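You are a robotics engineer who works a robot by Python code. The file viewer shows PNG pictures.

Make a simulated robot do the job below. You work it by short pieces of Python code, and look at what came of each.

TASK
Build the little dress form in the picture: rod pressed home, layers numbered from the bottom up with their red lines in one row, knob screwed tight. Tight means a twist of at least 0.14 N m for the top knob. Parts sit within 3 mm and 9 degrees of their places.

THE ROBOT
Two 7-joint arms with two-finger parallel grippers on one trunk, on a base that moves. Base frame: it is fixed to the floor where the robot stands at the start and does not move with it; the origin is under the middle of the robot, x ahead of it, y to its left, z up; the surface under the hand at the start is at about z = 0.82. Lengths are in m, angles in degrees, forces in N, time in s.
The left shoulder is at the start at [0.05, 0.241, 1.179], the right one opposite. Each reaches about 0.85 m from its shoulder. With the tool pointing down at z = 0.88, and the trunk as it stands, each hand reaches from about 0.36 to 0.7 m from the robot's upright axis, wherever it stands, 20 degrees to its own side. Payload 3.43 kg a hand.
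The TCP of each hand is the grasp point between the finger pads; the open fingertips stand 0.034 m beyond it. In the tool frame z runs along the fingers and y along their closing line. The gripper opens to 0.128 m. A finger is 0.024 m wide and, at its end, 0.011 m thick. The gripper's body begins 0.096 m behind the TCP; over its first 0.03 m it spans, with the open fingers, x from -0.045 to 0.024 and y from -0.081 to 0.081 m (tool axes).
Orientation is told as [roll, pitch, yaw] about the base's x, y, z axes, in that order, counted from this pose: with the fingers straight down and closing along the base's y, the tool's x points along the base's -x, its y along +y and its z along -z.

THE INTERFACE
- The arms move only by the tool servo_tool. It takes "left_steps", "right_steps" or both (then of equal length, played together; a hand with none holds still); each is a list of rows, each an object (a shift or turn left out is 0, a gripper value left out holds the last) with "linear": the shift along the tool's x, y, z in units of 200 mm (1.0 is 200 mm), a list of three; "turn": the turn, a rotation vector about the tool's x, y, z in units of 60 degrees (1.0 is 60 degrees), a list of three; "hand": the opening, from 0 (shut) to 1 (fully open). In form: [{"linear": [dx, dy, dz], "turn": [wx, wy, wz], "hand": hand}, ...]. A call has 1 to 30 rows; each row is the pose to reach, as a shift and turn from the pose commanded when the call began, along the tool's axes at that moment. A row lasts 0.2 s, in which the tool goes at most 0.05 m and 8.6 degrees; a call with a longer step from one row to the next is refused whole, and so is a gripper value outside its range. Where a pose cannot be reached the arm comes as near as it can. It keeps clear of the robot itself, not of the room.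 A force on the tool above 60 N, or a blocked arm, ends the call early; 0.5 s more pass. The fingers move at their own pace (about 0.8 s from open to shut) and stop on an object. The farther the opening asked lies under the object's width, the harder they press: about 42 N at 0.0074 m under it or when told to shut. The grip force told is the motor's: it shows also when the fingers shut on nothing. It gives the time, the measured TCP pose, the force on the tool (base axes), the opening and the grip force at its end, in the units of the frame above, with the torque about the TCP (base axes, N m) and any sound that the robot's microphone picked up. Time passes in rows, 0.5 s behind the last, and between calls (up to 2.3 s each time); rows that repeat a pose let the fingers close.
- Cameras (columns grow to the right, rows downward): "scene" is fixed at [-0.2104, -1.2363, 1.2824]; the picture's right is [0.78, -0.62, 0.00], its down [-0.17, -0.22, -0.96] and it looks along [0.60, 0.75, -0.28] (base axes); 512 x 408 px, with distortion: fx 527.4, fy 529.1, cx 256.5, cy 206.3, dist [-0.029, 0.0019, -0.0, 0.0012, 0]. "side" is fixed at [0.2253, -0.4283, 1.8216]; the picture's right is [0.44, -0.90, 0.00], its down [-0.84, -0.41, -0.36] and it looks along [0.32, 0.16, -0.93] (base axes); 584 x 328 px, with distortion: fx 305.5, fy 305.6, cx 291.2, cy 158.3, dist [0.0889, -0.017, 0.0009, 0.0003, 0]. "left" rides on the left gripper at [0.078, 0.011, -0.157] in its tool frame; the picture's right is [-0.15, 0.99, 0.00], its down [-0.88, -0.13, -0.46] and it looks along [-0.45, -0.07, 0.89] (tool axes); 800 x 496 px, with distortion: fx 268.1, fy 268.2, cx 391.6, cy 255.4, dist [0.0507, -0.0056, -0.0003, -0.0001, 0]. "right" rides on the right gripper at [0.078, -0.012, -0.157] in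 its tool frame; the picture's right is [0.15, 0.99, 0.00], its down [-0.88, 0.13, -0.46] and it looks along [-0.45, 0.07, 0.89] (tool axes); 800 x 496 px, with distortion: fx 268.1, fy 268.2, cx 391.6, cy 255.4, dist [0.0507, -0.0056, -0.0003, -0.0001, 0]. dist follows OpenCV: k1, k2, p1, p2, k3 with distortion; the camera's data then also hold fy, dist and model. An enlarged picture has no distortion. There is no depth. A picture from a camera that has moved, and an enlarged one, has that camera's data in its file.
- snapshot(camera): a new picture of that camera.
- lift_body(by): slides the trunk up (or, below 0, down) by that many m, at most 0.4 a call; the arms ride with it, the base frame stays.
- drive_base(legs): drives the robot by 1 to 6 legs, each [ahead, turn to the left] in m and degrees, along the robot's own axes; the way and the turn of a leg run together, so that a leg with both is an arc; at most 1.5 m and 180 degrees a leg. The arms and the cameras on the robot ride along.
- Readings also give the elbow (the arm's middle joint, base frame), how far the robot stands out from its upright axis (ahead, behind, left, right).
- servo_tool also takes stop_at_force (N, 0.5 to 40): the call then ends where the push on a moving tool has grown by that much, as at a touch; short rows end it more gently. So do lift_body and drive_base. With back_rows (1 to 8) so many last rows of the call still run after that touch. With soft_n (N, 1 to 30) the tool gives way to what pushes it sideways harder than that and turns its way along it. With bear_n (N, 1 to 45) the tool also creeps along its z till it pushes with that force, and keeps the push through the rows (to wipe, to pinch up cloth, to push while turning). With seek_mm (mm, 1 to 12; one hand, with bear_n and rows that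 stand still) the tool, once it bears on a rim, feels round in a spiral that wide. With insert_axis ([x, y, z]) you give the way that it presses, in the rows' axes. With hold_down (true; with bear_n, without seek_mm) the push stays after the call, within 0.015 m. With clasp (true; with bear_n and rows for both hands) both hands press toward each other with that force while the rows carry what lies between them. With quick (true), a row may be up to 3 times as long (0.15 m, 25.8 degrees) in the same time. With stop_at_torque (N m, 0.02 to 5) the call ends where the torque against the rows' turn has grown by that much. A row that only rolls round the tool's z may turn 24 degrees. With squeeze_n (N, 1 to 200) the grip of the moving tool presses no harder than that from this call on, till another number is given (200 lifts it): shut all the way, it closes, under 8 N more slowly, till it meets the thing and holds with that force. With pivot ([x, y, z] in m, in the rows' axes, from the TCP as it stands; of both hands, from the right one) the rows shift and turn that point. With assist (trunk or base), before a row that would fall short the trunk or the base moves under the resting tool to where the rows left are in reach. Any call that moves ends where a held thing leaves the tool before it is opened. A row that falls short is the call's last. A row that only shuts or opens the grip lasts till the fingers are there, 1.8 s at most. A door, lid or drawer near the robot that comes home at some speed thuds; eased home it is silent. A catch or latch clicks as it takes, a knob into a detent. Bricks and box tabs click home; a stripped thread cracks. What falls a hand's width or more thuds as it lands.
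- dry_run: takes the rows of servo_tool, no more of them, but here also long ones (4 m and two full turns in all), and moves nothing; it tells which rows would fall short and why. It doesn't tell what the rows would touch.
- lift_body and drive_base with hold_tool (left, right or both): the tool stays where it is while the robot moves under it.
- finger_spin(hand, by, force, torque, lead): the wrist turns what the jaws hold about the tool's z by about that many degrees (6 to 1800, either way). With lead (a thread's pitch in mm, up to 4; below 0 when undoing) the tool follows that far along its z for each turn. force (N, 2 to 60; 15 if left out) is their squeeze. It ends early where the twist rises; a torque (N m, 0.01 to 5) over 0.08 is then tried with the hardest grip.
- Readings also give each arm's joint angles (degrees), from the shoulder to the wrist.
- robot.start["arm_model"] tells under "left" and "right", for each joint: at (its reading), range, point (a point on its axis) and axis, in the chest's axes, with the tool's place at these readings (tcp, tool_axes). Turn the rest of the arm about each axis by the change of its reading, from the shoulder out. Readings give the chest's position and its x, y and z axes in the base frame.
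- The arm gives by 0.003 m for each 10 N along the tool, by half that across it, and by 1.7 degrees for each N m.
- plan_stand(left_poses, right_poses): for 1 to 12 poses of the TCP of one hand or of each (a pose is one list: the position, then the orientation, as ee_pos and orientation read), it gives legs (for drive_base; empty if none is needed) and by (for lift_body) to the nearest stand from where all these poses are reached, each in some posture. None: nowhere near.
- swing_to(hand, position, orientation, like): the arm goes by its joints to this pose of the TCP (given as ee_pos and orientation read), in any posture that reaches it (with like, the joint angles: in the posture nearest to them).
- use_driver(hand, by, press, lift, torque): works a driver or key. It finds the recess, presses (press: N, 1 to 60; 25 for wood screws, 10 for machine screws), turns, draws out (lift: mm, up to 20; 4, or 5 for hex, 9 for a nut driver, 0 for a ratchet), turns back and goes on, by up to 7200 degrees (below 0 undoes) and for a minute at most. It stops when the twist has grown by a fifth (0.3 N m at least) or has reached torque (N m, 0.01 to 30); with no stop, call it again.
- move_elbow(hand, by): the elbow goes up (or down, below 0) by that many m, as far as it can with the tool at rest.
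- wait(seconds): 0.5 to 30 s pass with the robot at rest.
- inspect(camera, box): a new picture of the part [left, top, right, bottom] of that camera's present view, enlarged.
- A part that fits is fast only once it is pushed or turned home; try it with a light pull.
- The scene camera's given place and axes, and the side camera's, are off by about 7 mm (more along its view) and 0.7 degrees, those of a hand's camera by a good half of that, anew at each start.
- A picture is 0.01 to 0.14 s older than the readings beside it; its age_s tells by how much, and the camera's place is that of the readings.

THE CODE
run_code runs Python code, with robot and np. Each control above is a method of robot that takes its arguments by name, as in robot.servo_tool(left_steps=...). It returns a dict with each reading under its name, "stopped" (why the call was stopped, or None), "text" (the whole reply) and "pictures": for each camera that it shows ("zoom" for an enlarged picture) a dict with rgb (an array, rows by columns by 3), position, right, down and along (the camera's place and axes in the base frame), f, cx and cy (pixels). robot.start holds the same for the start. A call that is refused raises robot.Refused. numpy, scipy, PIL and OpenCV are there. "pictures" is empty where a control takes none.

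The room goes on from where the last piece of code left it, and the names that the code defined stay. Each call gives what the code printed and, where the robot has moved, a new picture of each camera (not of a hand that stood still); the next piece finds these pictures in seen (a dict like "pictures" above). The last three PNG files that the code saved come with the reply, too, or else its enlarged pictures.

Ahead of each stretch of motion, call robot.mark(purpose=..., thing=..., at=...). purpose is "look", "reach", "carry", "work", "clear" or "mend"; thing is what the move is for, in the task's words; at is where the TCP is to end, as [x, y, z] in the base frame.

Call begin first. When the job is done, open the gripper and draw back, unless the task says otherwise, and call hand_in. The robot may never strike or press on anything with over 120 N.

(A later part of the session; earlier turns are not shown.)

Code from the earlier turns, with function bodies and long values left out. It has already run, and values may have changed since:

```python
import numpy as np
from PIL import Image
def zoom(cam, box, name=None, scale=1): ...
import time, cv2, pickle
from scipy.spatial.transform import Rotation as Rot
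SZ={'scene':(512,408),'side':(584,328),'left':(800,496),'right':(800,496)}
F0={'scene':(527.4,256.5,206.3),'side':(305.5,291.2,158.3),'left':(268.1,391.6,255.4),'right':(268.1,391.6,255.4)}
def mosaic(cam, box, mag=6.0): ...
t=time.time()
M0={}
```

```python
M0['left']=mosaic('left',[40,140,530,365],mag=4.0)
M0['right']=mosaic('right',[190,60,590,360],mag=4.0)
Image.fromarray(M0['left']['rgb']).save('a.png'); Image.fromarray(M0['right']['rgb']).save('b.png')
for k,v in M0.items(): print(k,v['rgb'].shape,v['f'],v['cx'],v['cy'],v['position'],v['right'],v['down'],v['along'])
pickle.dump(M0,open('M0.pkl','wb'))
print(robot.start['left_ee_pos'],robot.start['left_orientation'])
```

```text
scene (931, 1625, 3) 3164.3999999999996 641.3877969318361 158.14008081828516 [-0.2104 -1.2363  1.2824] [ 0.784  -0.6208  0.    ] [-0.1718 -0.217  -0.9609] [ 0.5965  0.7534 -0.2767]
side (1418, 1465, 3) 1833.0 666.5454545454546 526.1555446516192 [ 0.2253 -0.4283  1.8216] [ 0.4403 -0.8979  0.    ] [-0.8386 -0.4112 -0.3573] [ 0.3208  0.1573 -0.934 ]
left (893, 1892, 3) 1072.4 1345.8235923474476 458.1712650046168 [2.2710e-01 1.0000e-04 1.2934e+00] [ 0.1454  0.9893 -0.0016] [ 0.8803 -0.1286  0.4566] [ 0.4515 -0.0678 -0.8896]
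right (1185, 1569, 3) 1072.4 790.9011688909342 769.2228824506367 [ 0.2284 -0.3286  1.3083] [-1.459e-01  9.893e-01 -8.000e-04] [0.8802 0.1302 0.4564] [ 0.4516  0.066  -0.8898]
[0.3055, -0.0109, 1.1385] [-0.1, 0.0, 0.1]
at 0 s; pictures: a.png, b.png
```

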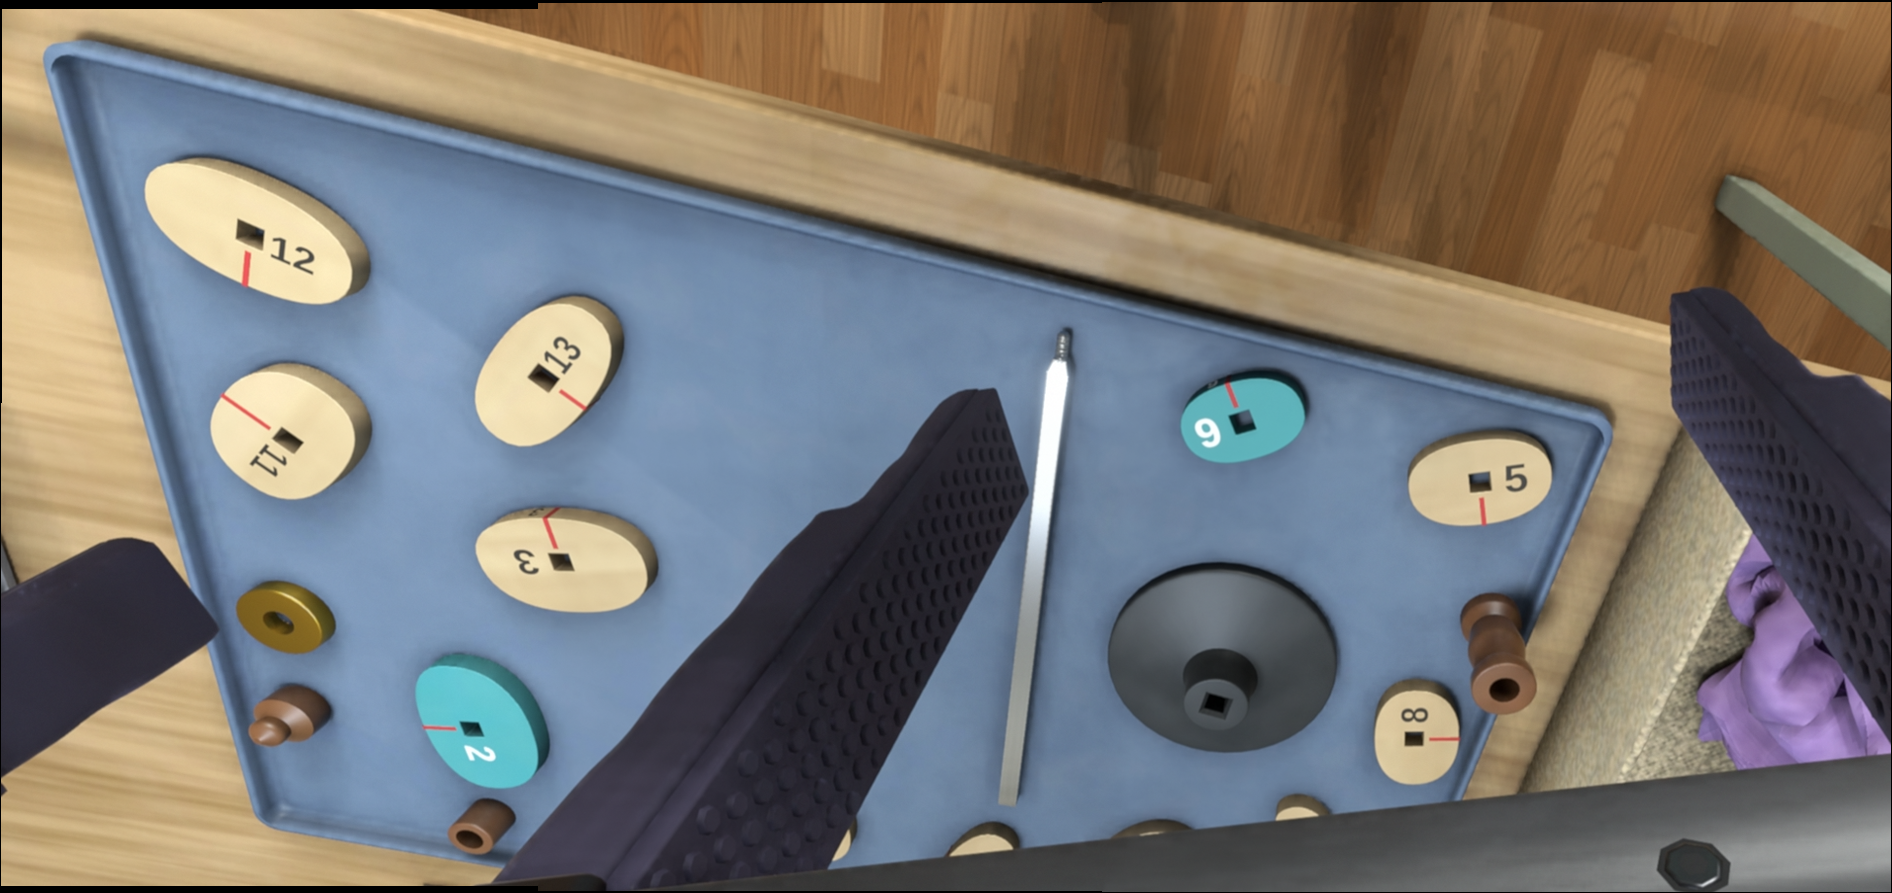

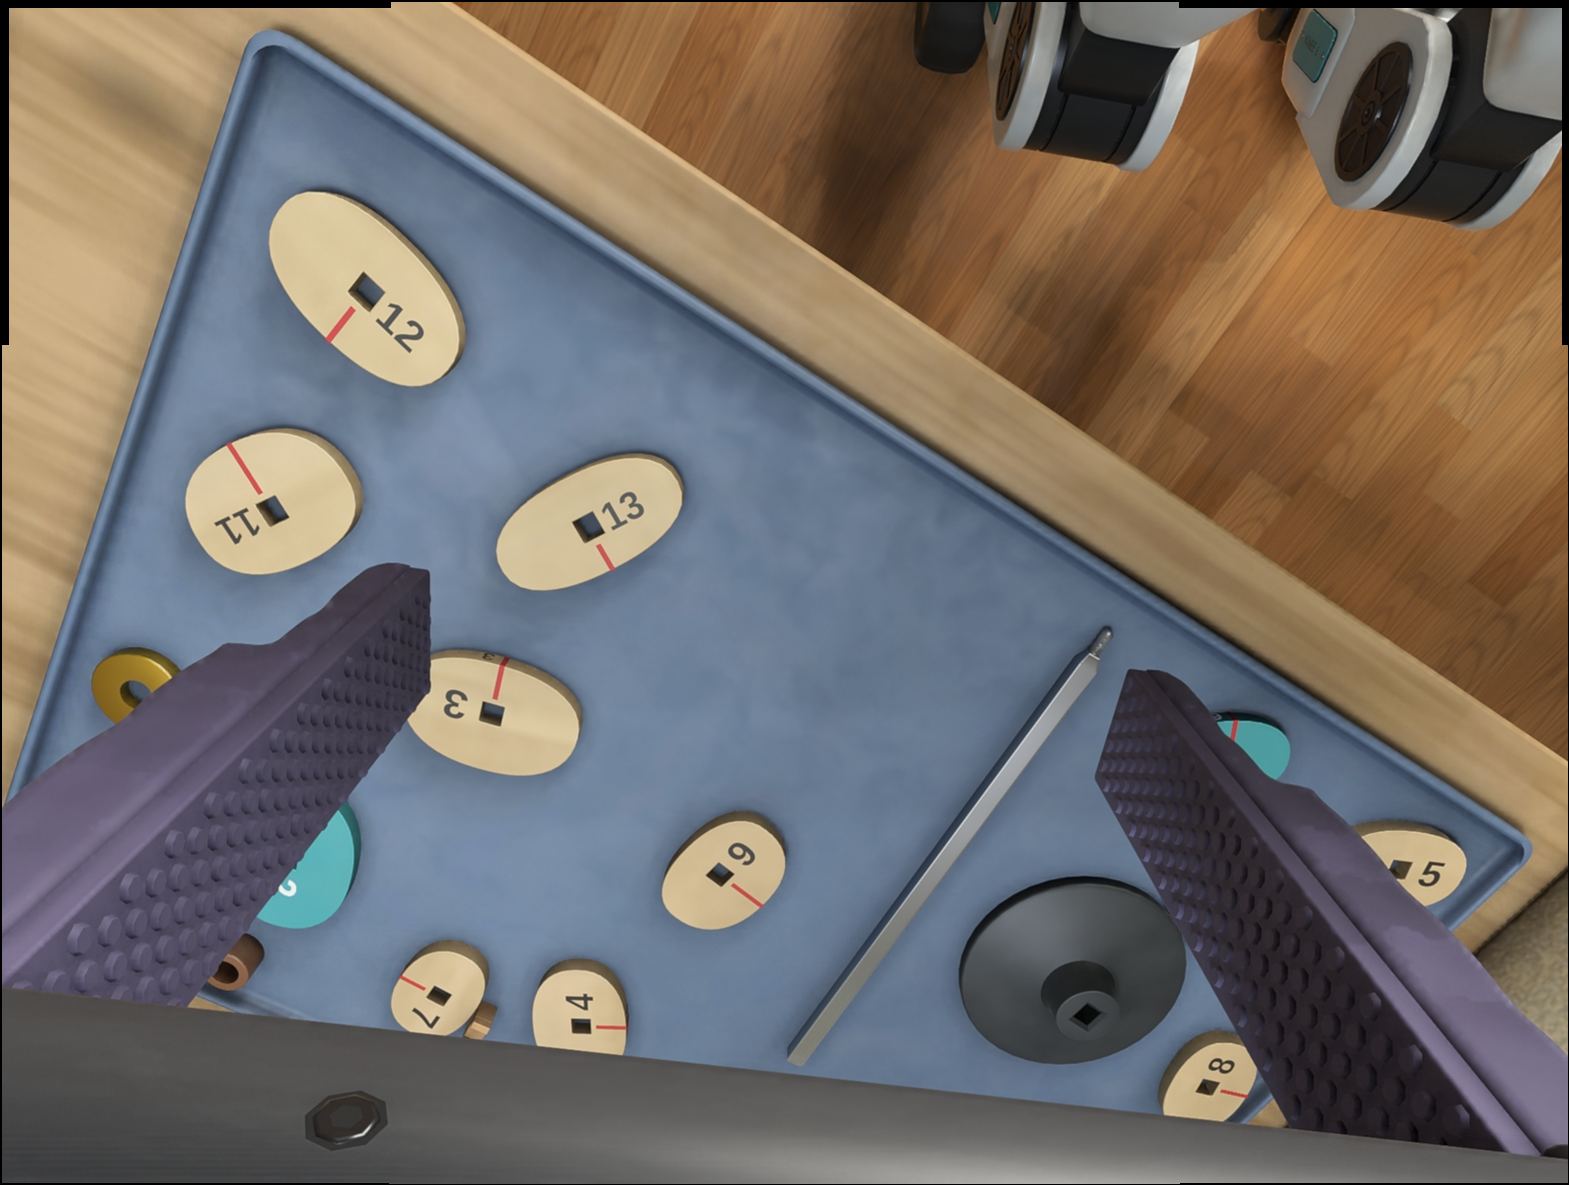

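```python
from scipy.optimize import least_squares
from scipy import ndimage as ndi
def Rc(p): 
    R=np.stack([p['right'],p['down'],p['along']],1).astype(float)
    u,s,vt=np.linalg.svd(R); return u@vt
def proj(p,X):
    X=np.asarray(X,float); q=(X-p['position'])@Rc(p)
    return np.stack([p['f']*q[...,0]/q[...,2]+p['cx'],p['f']*q[...,1]/q[...,2]+p['cy']],-1)
def ray(p,uv):
    uv=np.asarray(uv,float)
    d=np.stack([(uv[...,0]-p['cx'])/p['f'],(uv[...,1]-p['cy'])/p['f'],np.ones(uv.shape[:-1])],-1)@Rc(p).T
    return d/np.linalg.norm(d,axis=-1,keepdims=True)
def onz(p,uv,z):
    d=ray(p,uv); t=(z-p['position'][2])/d[...,2]
    return p['position']+d*t[...,None]
def tri(obs):
    A=np.zeros((3,3)); b=np.zeros(3)
    for p,uv in obs:
        d=ray(p,uv); P=np.eye(3)-np.outer(d,d); A+=P; b+=P@p['position']
    return np.linalg.solve(A,b)
def sample(p,X):
    uv=proj(p,X).astype(np.float32); sh=uv.shape[:-1]
    img=p['rgb'].astype(np.float32)
    out=np.stack([ndi.map_coordinates(img[...,c],[uv[...,1].ravel(),uv[...,0].ravel()],order=1,mode='constant') for c in range(3)],-1)
    return out.reshape(sh+(3,))
def rectify(p,c,half=0.05,res=0.0002):
    g=np.arange(-half,half,res); # image: up=+x, left=+y
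    X=np.stack([c[0]-g[:,None]+0*g[None,:], c[1]-g[None,:]+0*g[:,None], c[2]+0*g[:,None]+0*g[None,:]],-1)
    return sample(p,X)
px={'scene':{5:(128,213),6:(155,294),15:(658,196),10:(819,171),1:(829,243),14:(951,309),9:(678,404),4:(990,393),7:(1114,458),3:(722,544),13:(436,571),2:(1119,573),12:(390,734),11:(715,703)},
'side':{10:(599,138),15:(514,247),8:(361,286),1:(678,287),14:(819,378),5:(153,466),6:(271,614),4:(911,519),7:(1030,589),9:(728,635),2:(1108,768),3:(868,843),13:(724,974),11:(974,1070),12:(823,1206)},
'left':{12:(250,235),11:(288,440),13:(543,377),3:(561,561),2:(471,729),6:(1242,421),5:(1480,482),8:(1414,739)},
'right':{12:(367,291),11:(272,511),13:(588,526),3:(492,714),9:(720,874),7:(439,996),4:(581,1026),8:(1207,1087)}}
for n in range(1,16):
    o=[(M0[c],px[c][n]) for c in px if n in px[c]]
    X=tri(o); print(n,len(o),X.round(4),[np.round(proj(p,X)-uv,0).tolist() for p,uv in o])
```

```text
1 2 [ 0.7078 -0.2052  0.8436] [[-13.0, 3.0], [9.0, -5.0]]
2 3 [ 0.5505 -0.5398  0.8364] [[-6.0, 7.0], [1.0, -14.0], [-10.0, -6.0]]
3 4 [ 0.4553 -0.4384  0.8386] [[-5.0, 7.0], [3.0, -16.0], [-13.0, -4.0], [3.0, -5.0]]
4 3 [ 0.6343 -0.3878  0.8428] [[-9.0, -2.0], [6.0, -10.0], [-2.0, -9.0]]
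5 3 [0.4719 0.0217 0.8477] [[-14.0, 4.0], [2.0, -16.0], [-12.0, -4.0]]
6 3 [ 0.4256 -0.084   0.8445] [[-15.0, 6.0], [3.0, -17.0], [-13.0, -5.0]]
7 3 [ 0.6251 -0.4653  0.8415] [[-8.0, -3.0], [6.0, -10.0], [-1.0, -10.0]]
8 3 [ 0.626  -0.0272  0.8447] [[1.0, -12.0], [-10.0, -4.0], [5.0, -6.0]]
9 3 [ 0.5248 -0.3236  0.8441] [[-12.0, -0.0], [6.0, -10.0], [-3.0, -7.0]]
10 2 [ 0.7803 -0.1156  0.8441] [[-13.0, 3.0], [9.0, -5.0]]
11 4 [ 0.372  -0.5354  0.8384] [[-5.0, 8.0], [3.0, -18.0], [-18.0, -6.0], [4.0, -4.0]]
12 4 [ 0.2775 -0.4921  0.8394] [[-7.0, 10.0], [3.0, -19.0], [-20.0, -9.0], [2.0, -2.0]]
13 4 [ 0.3589 -0.3984  0.8397] [[-8.0, 9.0], [3.0, -17.0], [-16.0, -6.0], [3.0, -3.0]]
14 2 [ 0.6897 -0.3059  0.8426] [[-11.0, 3.0], [8.0, -4.0]]
15 2 [ 0.6876 -0.1048  0.8463] [[-13.0, 3.0], [9.0, -5.0]]
at 0 s; pictures: none, as the robot has not moved
```

```python
def rot2(a): return np.array([[np.cos(a),-np.sin(a)],[np.sin(a),np.cos(a)]])
def edge_pos(prof,s,inner=6):
    # prof: (...,n,3) from face side to the other side; returns s of the first half crossing
    ref=np.median(prof[...,:inner,:],axis=-2,keepdims=True)
    d=np.linalg.norm(prof-ref,axis=-1)
    g=np.gradient(ndi.gaussian_filter1d(d,1.0,axis=-1),axis=-1)
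    out=[];st=[]
    for gi in g.reshape(-1,g.shape[-1]):
        m=gi.max(); 
        pk=[k for k in range(1,len(gi)-1) if gi[k]>=gi[k-1] and gi[k]>gi[k+1] and gi[k]>0.45*m]
        if not pk: out.append(np.nan); st.append(0); continue
        k=pk[0]; den=gi[k-1]-2*gi[k]+gi[k+1]; kk=k+(0.5*(gi[k-1]-gi[k+1])/den if den!=0 else 0)
        out.append(np.interp(kk,np.arange(len(s)),s)); st.append(gi[k])
    return np.array(out),np.array(st)
def fit_hole(p,c,size=0.0105,th=None,span=0.0016):
    c=np.array(c,float)
    if th is None:
        res=0.0002; im=rectify(p,c,0.012,res); n=im.shape[0]
        yy,xx=np.mgrid[:n,:n]; rr=np.hypot(yy-n/2,xx-n/2)*res
        ref=np.median(im[(rr>0.008)&(rr<0.011)],0); d=np.linalg.norm(im-ref,axis=-1)
        dd=np.clip(d/60,0,1); best=None
        for a in np.radians(np.arange(0,90,3)):
            P=np.stack([-(yy-n/2)*res,-(xx-n/2)*res],-1)@rot2(a); m=np.abs(P).max(-1)
            K=(m<size/2)*1.0/(m<size/2).sum()-((m>=size/2)&(m<size/2+0.0012))*1.0/((m>=size/2)&(m<size/2+0.0012)).sum()
            cc=cv2.filter2D(dd.astype(np.float32),-1,K.astype(np.float32),borderType=cv2.BORDER_REPLICATE); cc[rr>0.004]=-9
            k=np.unravel_index(cc.argmax(),cc.shape)
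            if best is None or cc[k]>best[0]: best=(cc[k],a,k)
        th=best[1]; c[0]-=(best[2][0]-n/2)*res; c[1]-=(best[2][1]-n/2)*res
    for it in range(2):
        lines=[]
        for k in range(4):
            a=th+k*np.pi/2; nn=np.array([np.cos(a),np.sin(a),0]); tt=np.array([-np.sin(a),np.cos(a),0])
            ts=np.linspace(-0.36,0.36,15)*size; s=size/2+np.linspace(span,-span,41)
            prof=sample(p,c+ts[:,None,None]*tt+s[None,:,None]*nn)
            e,st=edge_pos(prof,s); ok=np.isfinite(e)
            r=least_squares(lambda q:(q[0]+q[1]*ts[ok]-e[ok])/0.0001,[np.median(e[ok]),0],loss='cauchy',x_scale=[1e-3,0.1]).x
            P0=c+r[0]*nn; D=tt+r[1]*nn; lines.append((P0,D))
        cor=[]
        for k in range(4):
            (P0,D0),(P1,D1)=lines[k],lines[(k+1)%4]
            t=np.linalg.solve(np.stack([D0[:2],-D1[:2]],1),(P1-P0)[:2]); cor.append(P0+t[0]*D0)
        cor=np.array(cor); c=cor.mean(0)
        zc=(cor[:,0]-c[0])+1j*(cor[:,1]-c[1]); w=np.mean(zc*np.exp(-1j*(np.pi/4+np.arange(4)*np.pi/2)))
        th=np.angle(w); size=abs(w)*np.sqrt(2)
    return c,th,size,cor
H={}
for cam in px:
    for n,uv in px[cam].items():
        p=M0[cam]; c,th,size,cor=fit_hole(p,onz(p,uv,0.842))
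        H[cam,n]=proj(p,c); print(cam,n,c.round(4),round(np.degrees(th)%90,1),round(size*1000,2),H[cam,n].round(1),uv)
```

```text
scene 5 [0.4892 0.0392 0.842 ] 88.6 10.66 [128.2 213.6] (128, 213)
scene 6 [ 0.4386 -0.0726  0.842 ] 8.2 10.99 [153.7 293.4] (155, 294)
scene 15 [ 0.704  -0.0946  0.842 ] 18.3 10.91 [658.3 196.3] (658, 196)
scene 10 [ 0.794  -0.1095  0.842 ] 74.8 10.7 [818.8 170.6] (819, 171)
scene 1 [ 0.719  -0.2012  0.842 ] 33.2 10.62 [828.5 242.8] (829, 243)
scene 14 [ 0.6974 -0.3047  0.842 ] 41.9 10.52 [950.5 309.1] (951, 309)
scene 9 [ 0.532  -0.3216  0.842 ] 54.2 10.77 [677.4 403.5] (678, 404)
scene 4 [ 0.6376 -0.3903  0.842 ] 4.5 10.81 [990.6 393.2] (990, 393)
scene 7 [ 0.6253 -0.4696  0.842 ] 61.0 10.35 [1114.8  457.4] (1114, 458)
scene 3 [ 0.4565 -0.4407  0.842 ] 79.4 10.59 [723.3 542.8] (722, 544)
scene 13 [ 0.363  -0.3979  0.842 ] 34.1 10.63 [436.6 570.5] (436, 571)
scene 2 [ 0.5473 -0.5456  0.842 ] 76.4 10.53 [1119.4  572.2] (1119, 573)
scene 12 [ 0.2807 -0.4917  0.842 ] 51.8 10.44 [391.1 733. ] (390, 734)
scene 11 [ 0.3724 -0.5374  0.842 ] 30.2 10.62 [714.8 702.8] (715, 703)
side 10 [ 0.7758 -0.1112  0.842 ] 77.5 10.57 [598.5 137.5] (599, 138)
side 15 [ 0.684 -0.1    0.842] 20.9 10.4 [513.9 246.9] (514, 247)
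side 8 [ 0.6197 -0.0292  0.842 ] 82.6 10.62 [360.  285.7] (361, 286)
side 1 [ 0.7036 -0.2014  0.842 ] 34.4 10.63 [677.8 286.4] (678, 287)
side 14 [ 0.6857 -0.302   0.842 ] 43.6 10.56 [817.7 377.1] (819, 378)
side 5 [0.4642 0.0208 0.842 ] 89.9 10.52 [152.2 465.7] (153, 466)
side 6 [ 0.4167 -0.0867  0.842 ] 9.5 10.67 [270.6 613.4] (271, 614)
side 4 [ 0.628  -0.3866  0.842 ] 6.2 10.64 [910.4 517.7] (911, 519)
side 7 [ 0.6185 -0.4644  0.842 ] 63.0 10.5 [1030.4  588.3] (1030, 589)
side 9 [ 0.5186 -0.3226  0.842 ] 56.6 10.68 [727.6 634.5] (728, 635)
side 2 [ 0.5416 -0.5409  0.842 ] 78.3 10.73 [1107.7  766.6] (1108, 768)
side 3 [ 0.4457 -0.4403  0.842 ] 80.2 10.66 [867.4 843.1] (868, 843)
side 13 [ 0.3497 -0.4007  0.842 ] 35.0 10.75 [723.9 973.9] (724, 974)
side 11 [ 0.363  -0.5368  0.842 ] 31.3 10.58 [ 974.2 1069.3] (974, 1070)
side 12 [ 0.2686 -0.4945  0.842 ] 52.6 10.68 [ 823.3 1206.5] (823, 1206)
left 12 [ 0.2819 -0.483   0.842 ] 52.7 10.33 [249.7 234.6] (250, 235)
left 11 [ 0.3749 -0.5251  0.842 ] 31.6 10.06 [287.3 440.3] (288, 440)
left 13 [ 0.3625 -0.3907  0.842 ] 35.0 10.3 [543.1 377.8] (543, 377)
left 3 [ 0.4569 -0.4299  0.842 ] 81.2 10.31 [560.7 561.6] (561, 561)
left 2 [ 0.551  -0.5294  0.842 ] 79.8 10.71 [471.2 728.5] (471, 729)
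left 6 [ 0.4304 -0.0793  0.842 ] 9.2 10.28 [1242.   421.8] (1242, 421)
left 5 [0.478  0.0272 0.842 ] 89.4 10.21 [1479.6  481.8] (1480, 482)
left 8 [ 0.6319 -0.0226  0.842 ] 81.3 10.0 [1413.7  738.5] (1414, 739)
right 12 [ 0.2786 -0.4925  0.842 ] 52.3 10.67 [365.8 291.7] (367, 291)
right 11 [ 0.3731 -0.5359  0.842 ] 31.8 10.52 [271.9 510.7] (272, 511)
right 13 [ 0.3601 -0.3993  0.842 ] 35.0 10.63 [588.1 527.1] (588, 526)
right 3 [ 0.4565 -0.4395  0.842 ] 80.3 10.6 [491.2 713.6] (492, 714)
right 9 [ 0.5305 -0.3215  0.842 ] 56.5 10.63 [719.6 874.3] (720, 874)
right 7 [ 0.6314 -0.4648  0.842 ] 62.3 10.39 [438.4 995.7] (439, 996)
right 4 [ 0.6413 -0.3864  0.842 ] 7.0 10.72 [ 580.8 1026. ] (581, 1026)
right 8 [ 0.6334 -0.0268  0.842 ] 82.9 10.48 [1207.2 1086.9] (1207, 1087)
at 0 s; pictures: none, as the robot has not moved
```

```python
def show(p,uv,half=60,scale=4,name=None,pts=None,grid=10):
    u,v=int(round(uv[0])),int(round(uv[1])); hw,hh=(half,half) if np.isscalar(half) else half
    im=np.pad(p['rgb'],((hh,hh),(hw,hw),(0,0)))[v:v+2*hh,u:u+2*hw]
    im=cv2.resize(im,None,fx=scale,fy=scale,interpolation=cv2.INTER_CUBIC).copy()
    def T(a): return (int(round((a[0]-(u-hw)+0.5)*scale-0.5)),int(round((a[1]-(v-hh)+0.5)*scale-0.5)))
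    if grid:
        for x in range((u-hw)//grid*grid+grid,u+hw,grid):
            X=T((x,0))[0]; cv2.line(im,(X,0),(X,8),(255,255,0),1)
            if x%(2*grid)==0: cv2.putText(im,str(x),(X-14,20),0,0.35,(255,255,0),1)
        for y in range((v-hh)//grid*grid+grid,v+hh,grid):
            Y=T((0,y))[1]; cv2.line(im,(0,Y),(8,Y),(255,255,0),1)
            if y%(2*grid)==0: cv2.putText(im,str(y),(10,Y+4),0,0.35,(255,255,0),1)
    if pts is not None:
        for a in np.array(pts).reshape(-1,2): cv2.circle(im,T(a),2,(0,255,0),-1)
    if name: Image.fromarray(im).save(name)
    return im
R0=np.diag([-1.,1,-1])
def Rori(o): return Rot.from_euler('xyz',o,degrees=True).as_matrix()@R0
def ori(R): return Rot.from_matrix(R@R0.T).as_euler('xyz',degrees=True)
st=robot.start
ims=[]
for h in ['left','right']:
    P=np.array(st[h+'_ee_pos']); R=Rori(st[h+'_orientation']); p=M0[h]
    print(h,(R.T@(p['position']-P)).round(4),(R.T@Rc(p)).round(4))
    row=[]
    for sy in (-1,1):
        pts=proj(p,np.array([P+R@np.array([sx*0.012,sy*0.064,0.034]) for sx in (-1,1)])); print(pts.round(1))
        q=dict(p); q['rgb']=(255*(p['rgb']/255.)**0.6).astype(np.uint8)
        row.append(show(q,pts.mean(0),90,3,pts=pts))
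    ims.append(np.hstack(row))
Image.fromarray(np.vstack(ims)).save('a.png')
```

```text
left [ 0.0784  0.0109 -0.1549] [[-1.471e-01 -8.801e-01 -4.514e-01]
 [ 9.891e-01 -1.310e-01 -6.700e-02]
 [-1.000e-04 -4.564e-01  8.898e-01]]
[[1041.1  473.9]
 [1006.2  363.2]]
[[1689.6  387. ]
 [1689.3  266.5]]
right [ 0.0783 -0.0117 -0.1569] [[ 0.1459 -0.8802 -0.4516]
 [ 0.9893  0.131   0.0644]
 [ 0.0025 -0.4562  0.8899]]
[[457.7 694.4]
 [458.4 575. ]]
[[1100.4  780.7]
 [1135.1  670.7]]
at 0 s; pictures: a.png
```

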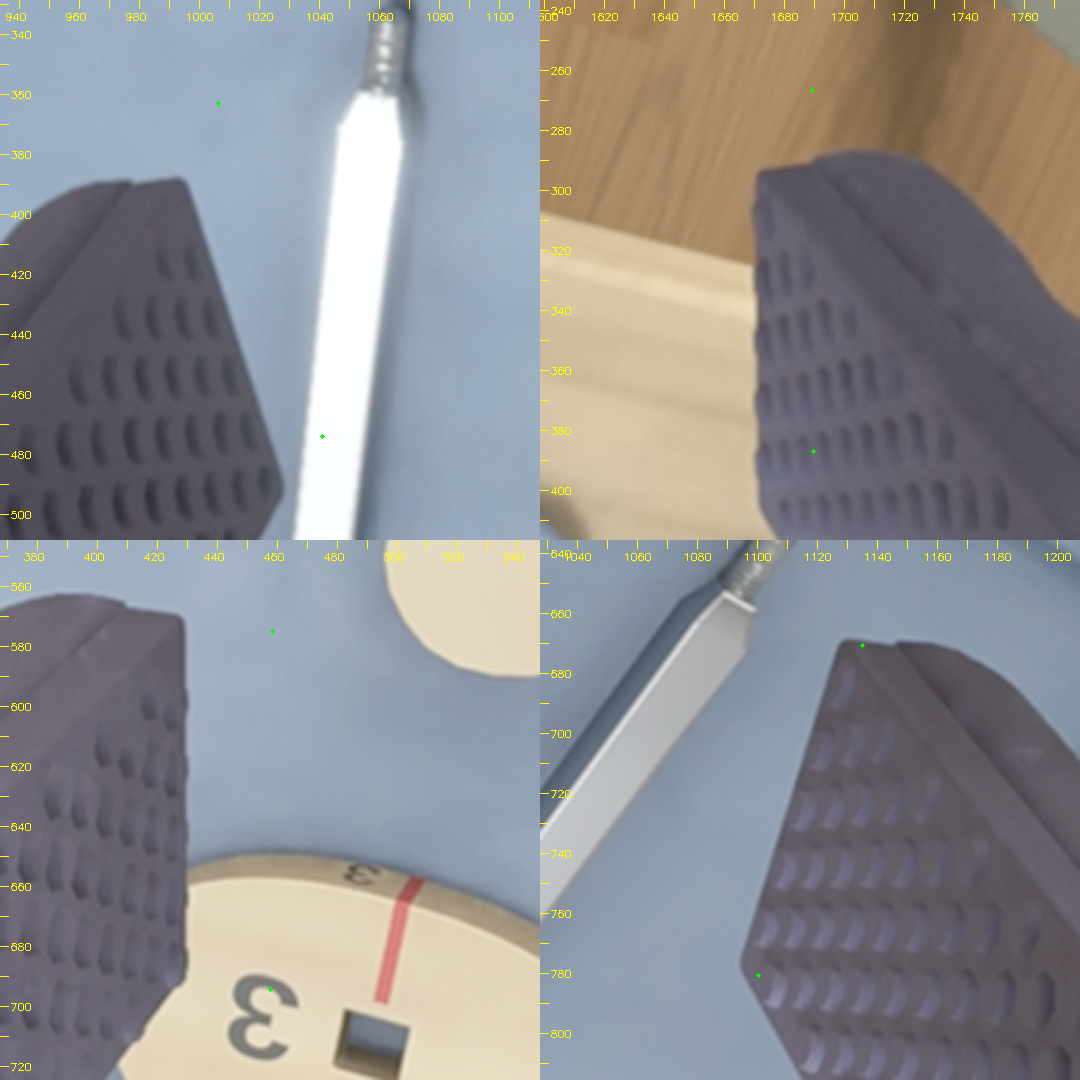

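```python
TIP={'left':{(1,-1):(995.5,387.5),(-1,-1):(1029,492),(1,1):(1671,293.5),(-1,1):(1671.5,405)},
     'right':{(1,-1):(429.5,569.5),(-1,-1):(430,691),(1,1):(1127.5,668.5),(-1,1):(1094,777)}}
def adj(p,d):
    q=dict(p); R=Rc(p); q['position']=p['position']+R@d[:3]; R2=R@Rot.from_rotvec(d[3:]).as_matrix()
    q['right'],q['down'],q['along']=R2[:,0],R2[:,1],R2[:,2]; return q
cams=['scene','side','left','right']
X0={n:tri([(M0[c],H[c,n]) for c in cams if (c,n) in H]) for n in range(1,16)}
def unpack(v): return {c:v[6*i:6*i+6] for i,c in enumerate(cams)}, v[24:54].reshape(15,2), v[54], v[55:58], {'left':v[58:64],'right':v[64:70]}
def res(v,verbose=False):
    D,XY,z,g,E=unpack(v); r=[]
    Q={c:adj(M0[c],D[c]) for c in cams}
    for (c,n),uv in H.items():
        e=proj(Q[c],np.r_[XY[n-1],z])-uv; r+=list(e/0.5)
        if verbose: print(c,n,e.round(2))
    for h in TIP:
        P=np.array(st[h+'_ee_pos'])+E[h][:3]; R=Rot.from_rotvec(E[h][3:]).as_matrix()@Rori(st[h+'_orientation'])
        for (sx,sy),uv in TIP[h].items():
            e=proj(Q[h],P+R@np.array([sx*(0.012+g[0]),sy*(0.064+g[1]),0.034+g[2]]))-uv; r+=list(e/1.0)
            if verbose: print(h,sx,sy,e.round(2))
        r+=list(E[h][:3]/0.0005)+list(E[h][3:]/np.radians(0.1))
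    for c in cams:
        s=(0.006,0.6) if c in('scene','side') else (0.003,0.35)
        r+=list(D[c][:3]/s[0])+list(D[c][3:]/np.radians(s[1]))
    r+=list(g/0.0007)
    return np.array(r)
v0=np.r_[np.zeros(24),np.array([X0[n][:2] for n in range(1,16)]).ravel(),0.842,np.zeros(15)]
sol=least_squares(res,v0,x_scale=1e-3); res(sol.x,True)
D0,XY,ztop,g,E=unpack(sol.x)
cov=np.linalg.inv(sol.jac.T@sol.jac); sd=np.sqrt(np.diag(cov))
for c in cams: print(c,(D0[c][:3]*1000).round(1),np.degrees(D0[c][3:]).round(2))
print(ztop,sd[54],g,E,sd[24:30],sol.cost)
```

```text
scene 5 [ 0.02 -0.1 ]
scene 6 [-0.09  0.09]
scene 15 [0.06 0.16]
scene 10 [-0.05 -0.11]
scene 1 [ 0.02 -0.01]
scene 14 [0.1  0.05]
scene 9 [ 0.11 -0.07]
scene 4 [-0.06  0.05]
scene 7 [0.04 0.02]
scene 3 [0.07 0.09]
scene 13 [-0.06 -0.03]
scene 2 [-0.08 -0.1 ]
scene 12 [-0.03  0.19]
scene 11 [-0.02 -0.22]
side 10 [0.08 0.01]
side 15 [-0.09 -0.03]
side 8 [-0.08  0.05]
side 1 [-0.02  0.02]
side 14 [-0.14  0.04]
side 5 [0.04 0.06]
side 6 [-0.05 -0.19]
side 4 [ 0.11 -0.13]
side 7 [ 0.01 -0.03]
side 9 [-0.03  0.02]
side 2 [0.04 0.2 ]
side 3 [0.01 0.19]
side 13 [0.2  0.07]
side 11 [ 0.06 -0.04]
side 12 [-0.14 -0.22]
left 12 [ 0.03 -0.05]
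left 11 [-0.02 -0.1 ]
left 13 [-0.   -0.11]
left 3 [0.08 0.03]
left 2 [0.01 0.28]
left 6 [-0.13  0.01]
left 5 [ 0.03 -0.02]
left 8 [ 0.   -0.04]
right 12 [-0.15  0.01]
right 11 [-0.08 -0.02]
right 13 [0.09 0.14]
right 3 [0.1  0.05]
right 9 [ 0.05 -0.11]
right 7 [ 0.05 -0.07]
right 4 [ 0.02 -0.09]
right 8 [-0.07  0.12]
left 1 -1 [-0.15 -0.07]
left -1 -1 [ 0.25 -0.28]
left 1 1 [-0.32 -0.76]
left -1 1 [0.31 1.09]
right 1 -1 [-0.01  1.1 ]
right -1 -1 [ 0.01 -1.23]
right 1 1 [ 0.2  -0.36]
right -1 1 [-0.15  0.41]
scene [-7.5 -1.1 -3.2] [-0.31  0.12 -0.97]
side [ 1.7 -2.2  2.7] [ 0.55 -0.07  0.27]
left [ 2.5 -4.4 -3.1] [-0.15  0.05  0.  ]
right [1.8 1.3 5. ] [0.26 0.35 0.15]
0.8343562996615009 0.0018591205037654741 [-0.00040314  0.00033564 -0.00016368] {'left': array([ 5.88356552e-05, -9.70656678e-05, -1.42224361e-05, -4.09801783e-04,
        9.87258717e-05,  3.47715197e-04]), 'right': array([ 1.78401269e-05, -7.20703824e-05,  9.78283913e-05, -2.48614280e-04,
       -1.20004111e-04,  1.05055404e-04])} [0.00173081 0.00083288 0.0013421  0.00122432 0.00109272 0.00092852] 12.35379660804003
at 0 s; pictures: none, as the robot has not moved
```

```python
Q0={c:adj(M0[c],D0[c]) for c in cams}
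L={}
for n in range(1,16):
    c=np.r_[XY[n-1],ztop]; ths=[];sz=[]
    for cam in cams:
        if (cam,n) in H:
            cc,th,size,cor=fit_hole(Q0[cam],c); ths.append(th); sz.append(size)
    th=np.angle(np.mean(np.exp(4j*np.array(ths))))/4
    cam='side' if n not in (6,13) else ('left' if n==6 else 'right')
    p=Q0[cam]
    # red line heading
    aa=np.radians(np.arange(0,360,0.25)); rr=np.linspace(0.008,0.0115,8) if n>=14 else np.linspace(0.009,0.017,16)
    pr=sample(p,c+rr[None,:,None]*np.stack([np.cos(aa),np.sin(aa),0*aa],-1)[:,None,:]).mean(1)
    red=pr[:,0]-pr[:,1]; red=np.clip(red-np.median(red)-0.4*(red.max()-np.median(red)),0,None); ar=np.angle((red*np.exp(1j*aa)).sum())
    L[n]=dict(c=c,head=ar)
    print(n,c.round(4),'red',round(np.degrees(ar),1),'hole-red',round((np.degrees(th-ar)+45)%90-45,1),np.round(np.array(sz)*1000,2))
def rect_dir(p,c,a,half=0.05,res=0.00025):
    g=np.arange(-half,half,res); e1=np.array([np.cos(a),np.sin(a),0]); e2=np.array([-np.sin(a),np.cos(a),0])
    return sample(p,c+g[:,None,None]*e1+g[None,:,None]*e2)
tiles=[]
for n in range(1,16):
    cam='side' if n not in (6,13) else ('left' if n==6 else 'right')
    tiles.append(rect_dir(Q0[cam],L[n]['c'],L[n]['head'],0.045,0.0003))
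Image.fromarray(np.vstack([np.hstack(tiles[i*5:i*5+5]) for i in range(3)]).astype(np.uint8)).save('a.png')
```

```text
1 [ 0.7207 -0.1942  0.8344] red 33.4 hole-red 1.0 [10.68 10.78]
2 [ 0.5543 -0.5366  0.8344] red -100.5 hole-red -1.4 [10.67 10.82 10.76]
3 [ 0.458  -0.4348  0.8344] red 169.9 hole-red 0.5 [10.64 10.75 10.5  10.62]
4 [ 0.6429 -0.3813  0.8344] red 95.7 hole-red 0.6 [10.85 10.76 10.72]
5 [0.4795 0.0313 0.8344] red 0.3 hole-red -0.6 [10.46 10.67 10.43]
6 [ 0.4309 -0.0774  0.8344] red -171.2 hole-red 0.7 [10.84 10.8  10.49]
7 [ 0.6327 -0.4598  0.8344] red -117.3 hole-red -0.3 [10.5  10.61 10.37]
8 [ 0.6368 -0.0195  0.8344] red 81.4 hole-red 0.6 [10.78 10.22 10.57]
9 [ 0.5324 -0.3163  0.8344] red 55.6 hole-red 0.6 [10.76 10.79 10.66]
10 [ 0.7948 -0.103   0.8344] red 76.3 hole-red 0.7 [10.67 10.73]
11 [ 0.3743 -0.5316  0.8344] red -148.6 hole-red 0.0 [10.7  10.65 10.25 10.54]
12 [ 0.2795 -0.4884  0.8344] red -38.4 hole-red 0.9 [10.45 10.75 10.52 10.72]
13 [ 0.3615 -0.3946  0.8344] red 34.2 hole-red 0.8 [10.64 10.83 10.5  10.68]
14 [ 0.7018 -0.2959  0.8344] red -136.2 hole-red -0.9 [10.6 10.7]
15 [ 0.7016 -0.0914  0.8344] red -69.5 hole-red 1.0 [10.86 10.56]
at 0 s; pictures: a.png
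```

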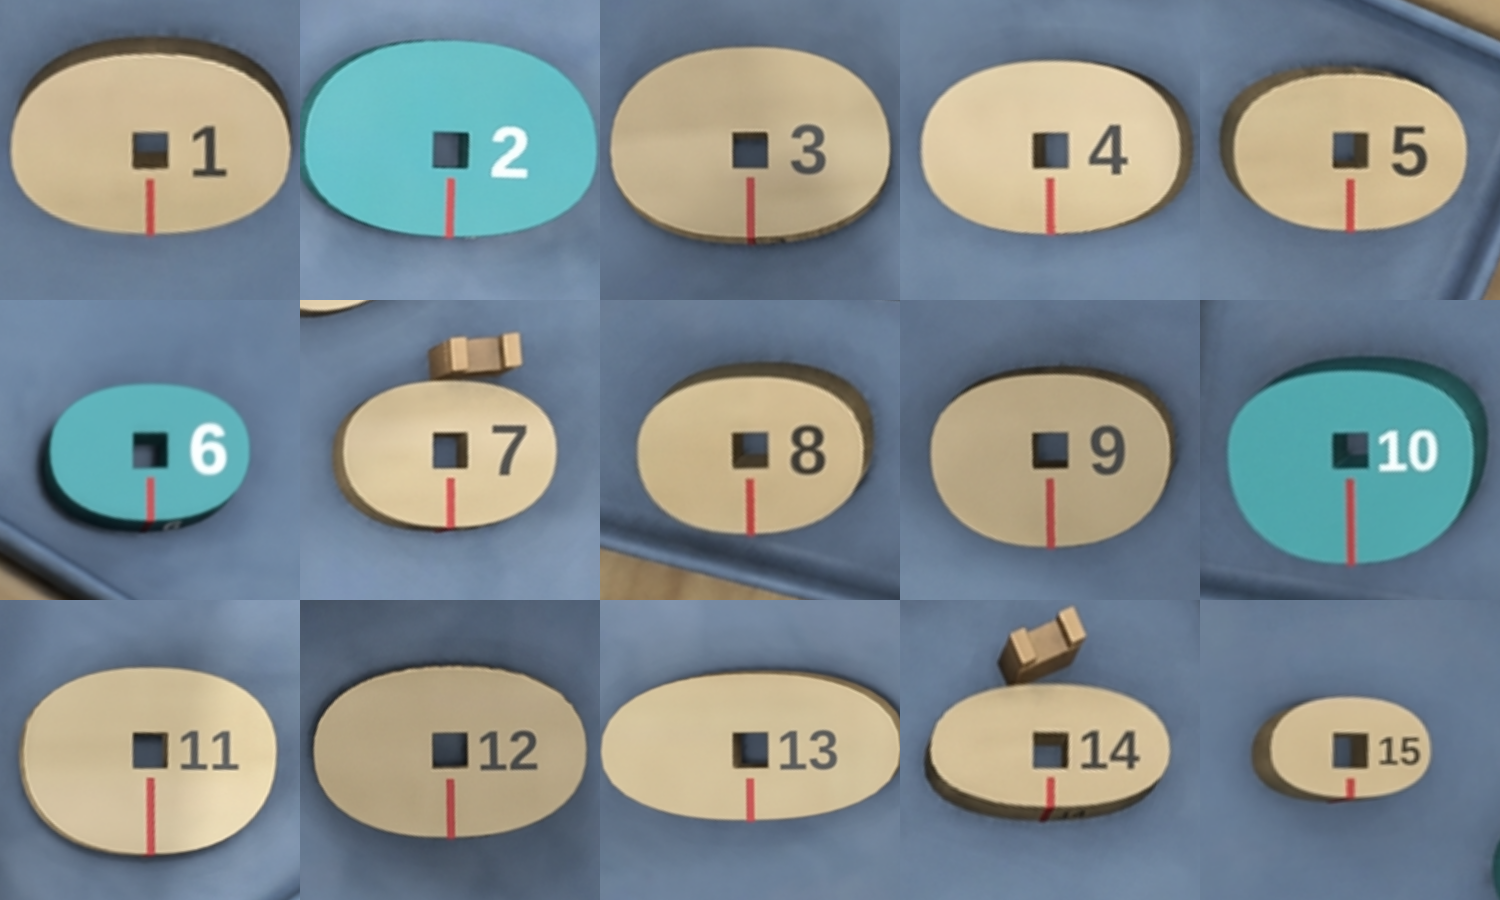

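```python
def topmap(p,z,x0=0.2,x1=0.92,y0=-0.68,y1=0.14,res=0.0006):
    xs=np.arange(x1,x0,-res); ys=np.arange(y1,y0,-res)
    X=np.stack([xs[:,None]+0*ys[None,:],ys[None,:]+0*xs[:,None],z+0*xs[:,None]+0*ys[None,:]],-1)
    im=sample(p,X).astype(np.uint8).copy()
    for x in np.arange(0.2,1,0.1):
        r=int((x1-x)/res); cv2.line(im,(0,r),(im.shape[1],r),(255,255,0),1); cv2.putText(im,'%.1f'%x,(2,r-3),0,0.5,(255,0,0),1)
    for y in np.arange(-0.7,0.2,0.1):
        c=int((y1-y)/res); cv2.line(im,(c,0),(c,im.shape[0]),(255,255,0),1); cv2.putText(im,'%.1f'%y,(c+2,14),0,0.5,(255,0,0),1)
    return im
Image.fromarray(topmap(Q0['side'],0.828)).save('a.png')
mh=mosaic('scene',[0,0,240,300],mag=4); Image.fromarray(mh['rgb']).save('b.png')
mh2=mosaic('side',[0,30,300,328],mag=4); Image.fromarray(mh2['rgb']).save('c.png')
```

```text
at 0 s; pictures: a.png, b.png, c.png
```

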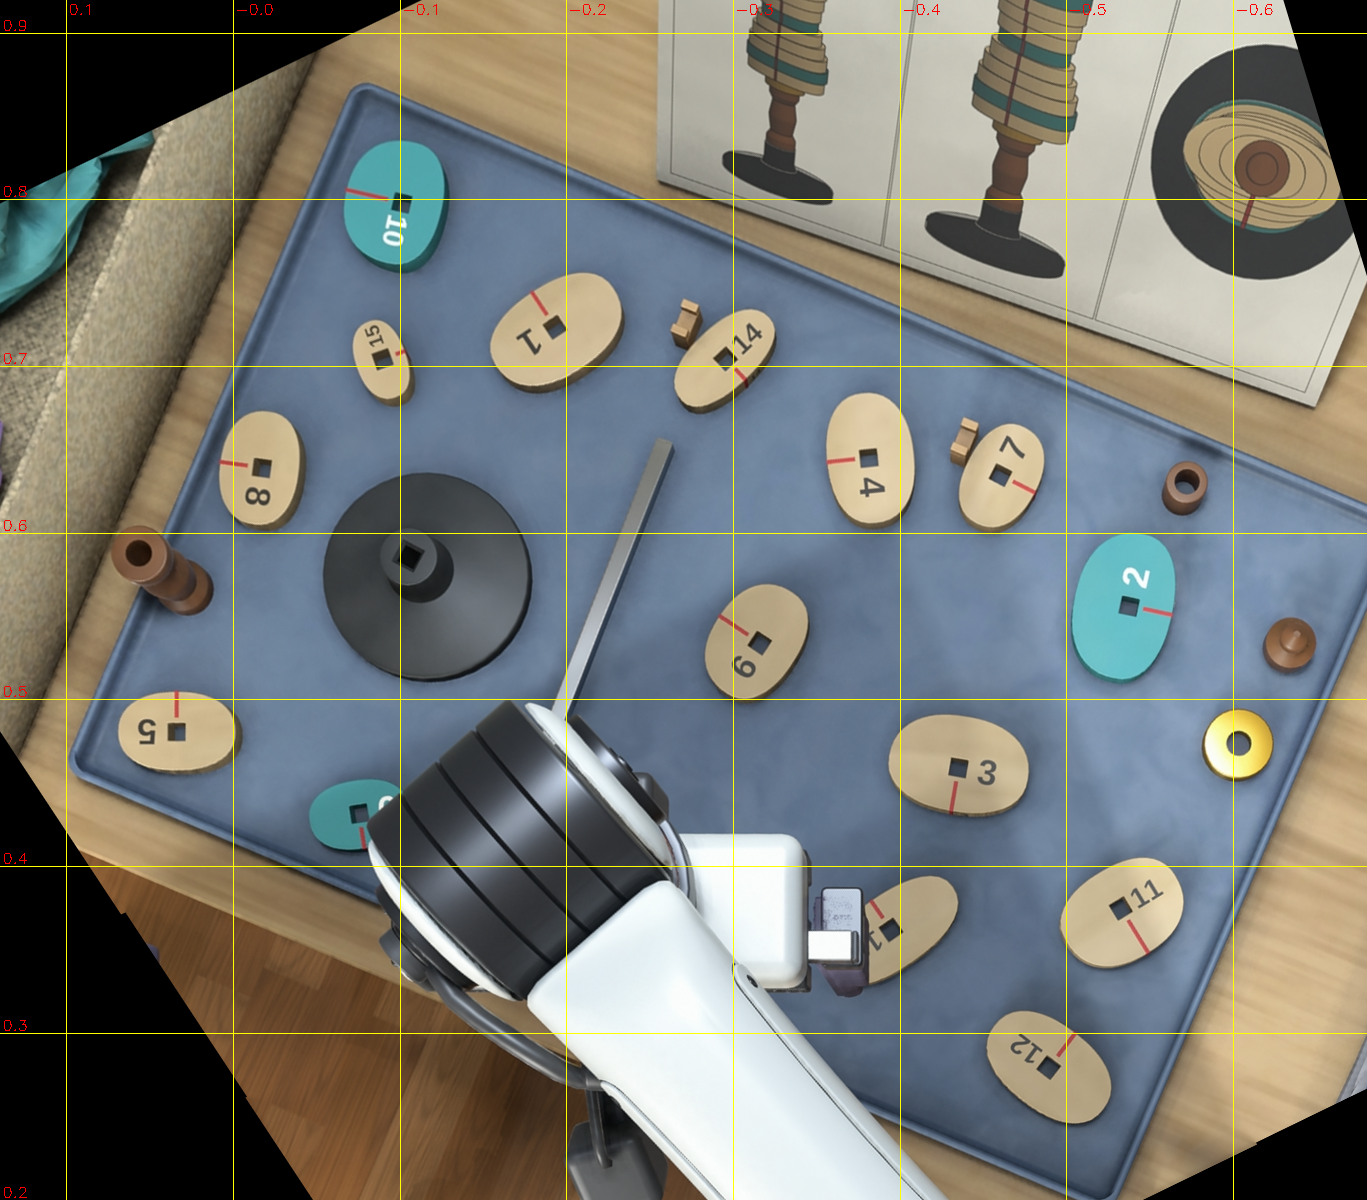

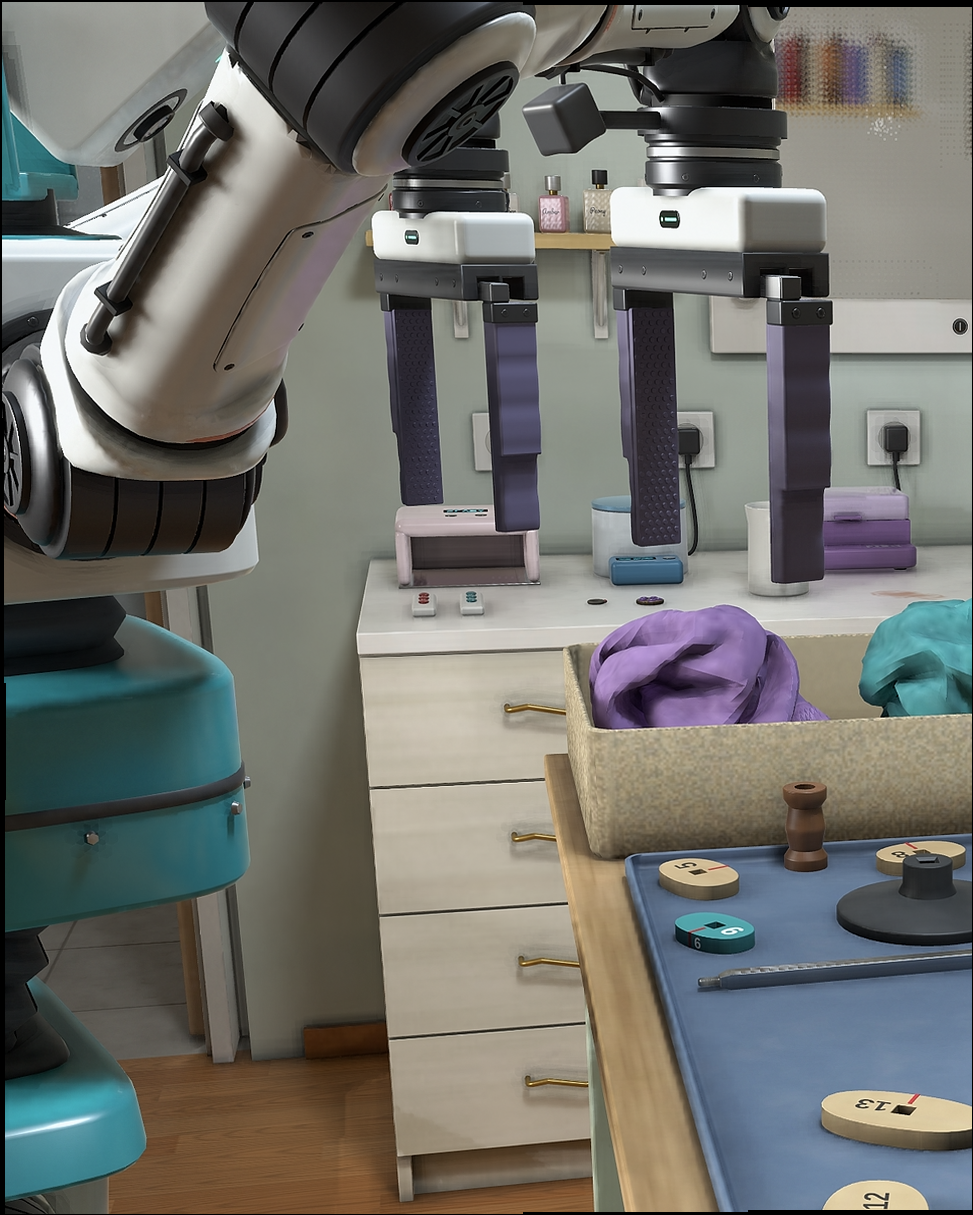

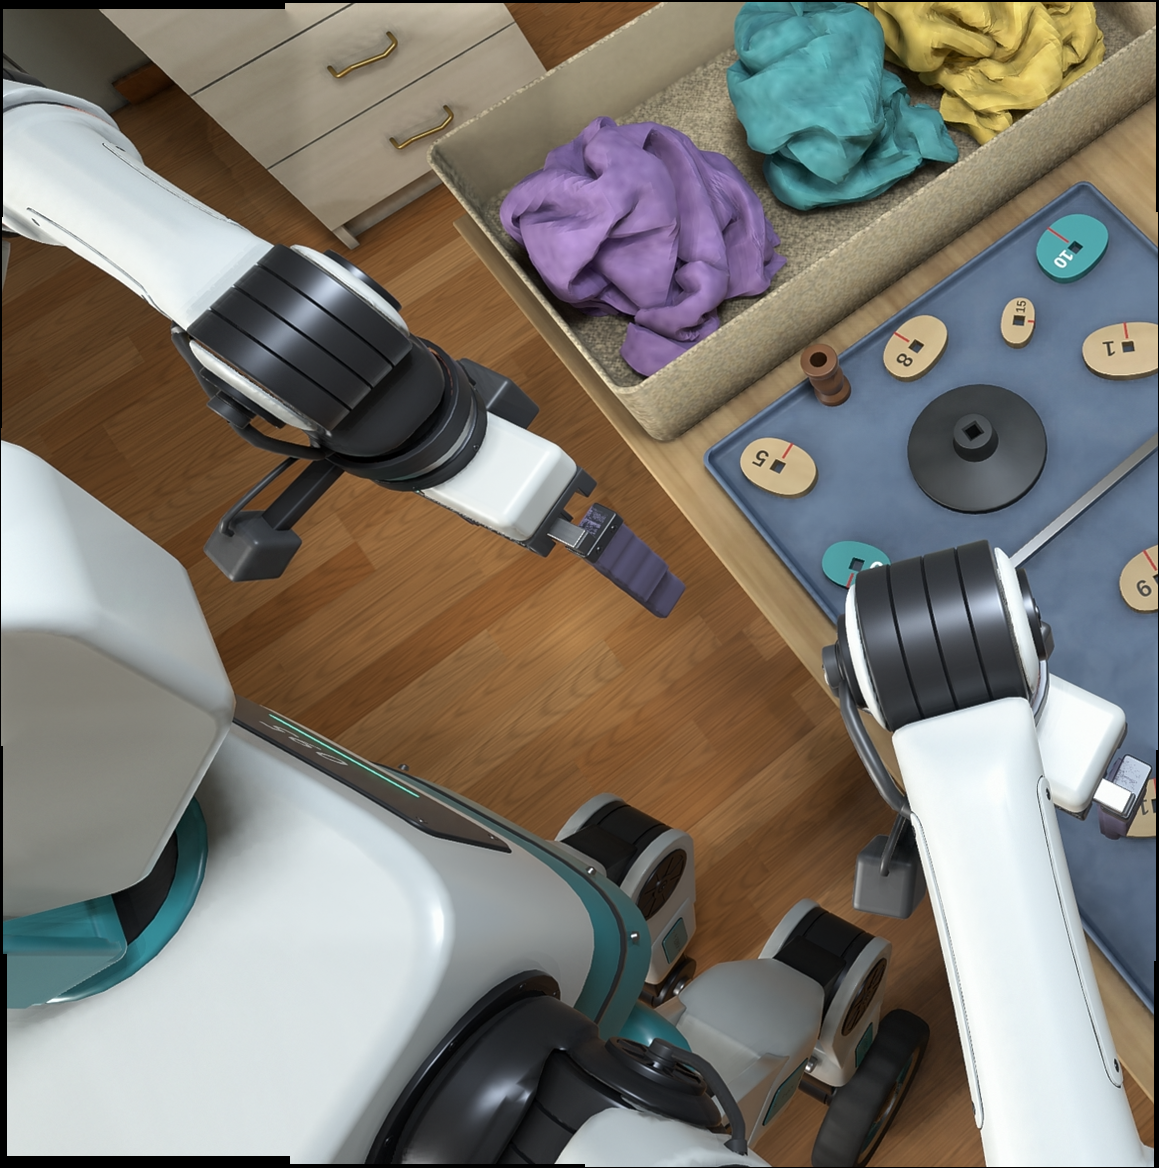

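```python
def T(**k):
    o=[(Q0[c],uv) for c,uv in k.items()]; X=tri(o)
    return X.round(4),[np.round(proj(p,X)-uv,1).tolist() for p,uv in o]
print('socket',T(scene=(474,196),side=(445,413),left=(1215,705),right=(1087,1016)))
print('leg top',T(scene=(289,86),side=(214,306),left=(1503,688)))
print('washer',T(scene=(1093,706),side=(1169,956),left=(278,622),right=(135,693)))
print('neck',T(scene=(1327,532),side=(1213,678),left=(470,836),right=(228,971)))
print('knob tip',T(scene=(1293,631),side=(1271,873),left=(262,741)))
print('stud',T(scene=(131,379),left=(1066,331),right=(1107,633)))
ims=[show(Q0['scene'],(170,375),(60,40),6),show(Q0['scene'],(790,320),(60,40),6)]
ims2=[show(Q0['scene'],(474,215),(60,40),6),show(Q0['side'],(445,413),(60,40),6)]
ims3=[show(Q0['right'],(1090,660),(60,40),6),show(Q0['left'],(1215,705),(60,40),6)]
Image.fromarray(np.vstack([np.hstack(ims),np.hstack(ims2),np.hstack(ims3)])).save('a.png')
ims=[show(Q0['scene'],(289,145),(60,80),4),show(Q0['scene'],(1325,560),(60,80),4),show(Q0['scene'],(1288,680),(60,80),4)]
ims2=[show(Q0['scene'],(1093,715),(80,60),3),show(Q0['scene'],(1110,440),(80,60),3),show(Q0['scene'],(950,300),(80,60),3)]
Image.fromarray(np.vstack([np.hstack(ims),np.hstack(ims2)])).save('b.png')
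```

```text
socket (array([ 0.5739, -0.1164,  0.8632]), [[-1.0, 0.5], [0.3, -0.1], [-0.1, 0.1], [-0.2, 0.6]])
leg top (array([0.5681, 0.0295, 0.8832]), [[-0.3, 0.5], [-0.2, 0.4], [0.1, 1.1]])
washer (array([ 0.4729, -0.6025,  0.8324]), [[-0.1, 0.6], [-0.2, 0.2], [-0.6, -0.0], [0.2, 0.8]])
neck (array([ 0.6246, -0.5694,  0.8426]), [[-1.7, 1.8], [-1.2, -1.1], [0.5, 1.3], [-2.7, -0.7]])
knob tip (array([ 0.5328, -0.6319,  0.8527]), [[-0.7, 1.9], [-0.5, -1.6], [-2.1, 0.3]])
stud (array([ 0.3777, -0.151 ,  0.8276]), [[-0.5, 1.7], [-1.2, 2.4], [2.0, -0.8]])
at 0 s; pictures: a.png, b.png
```

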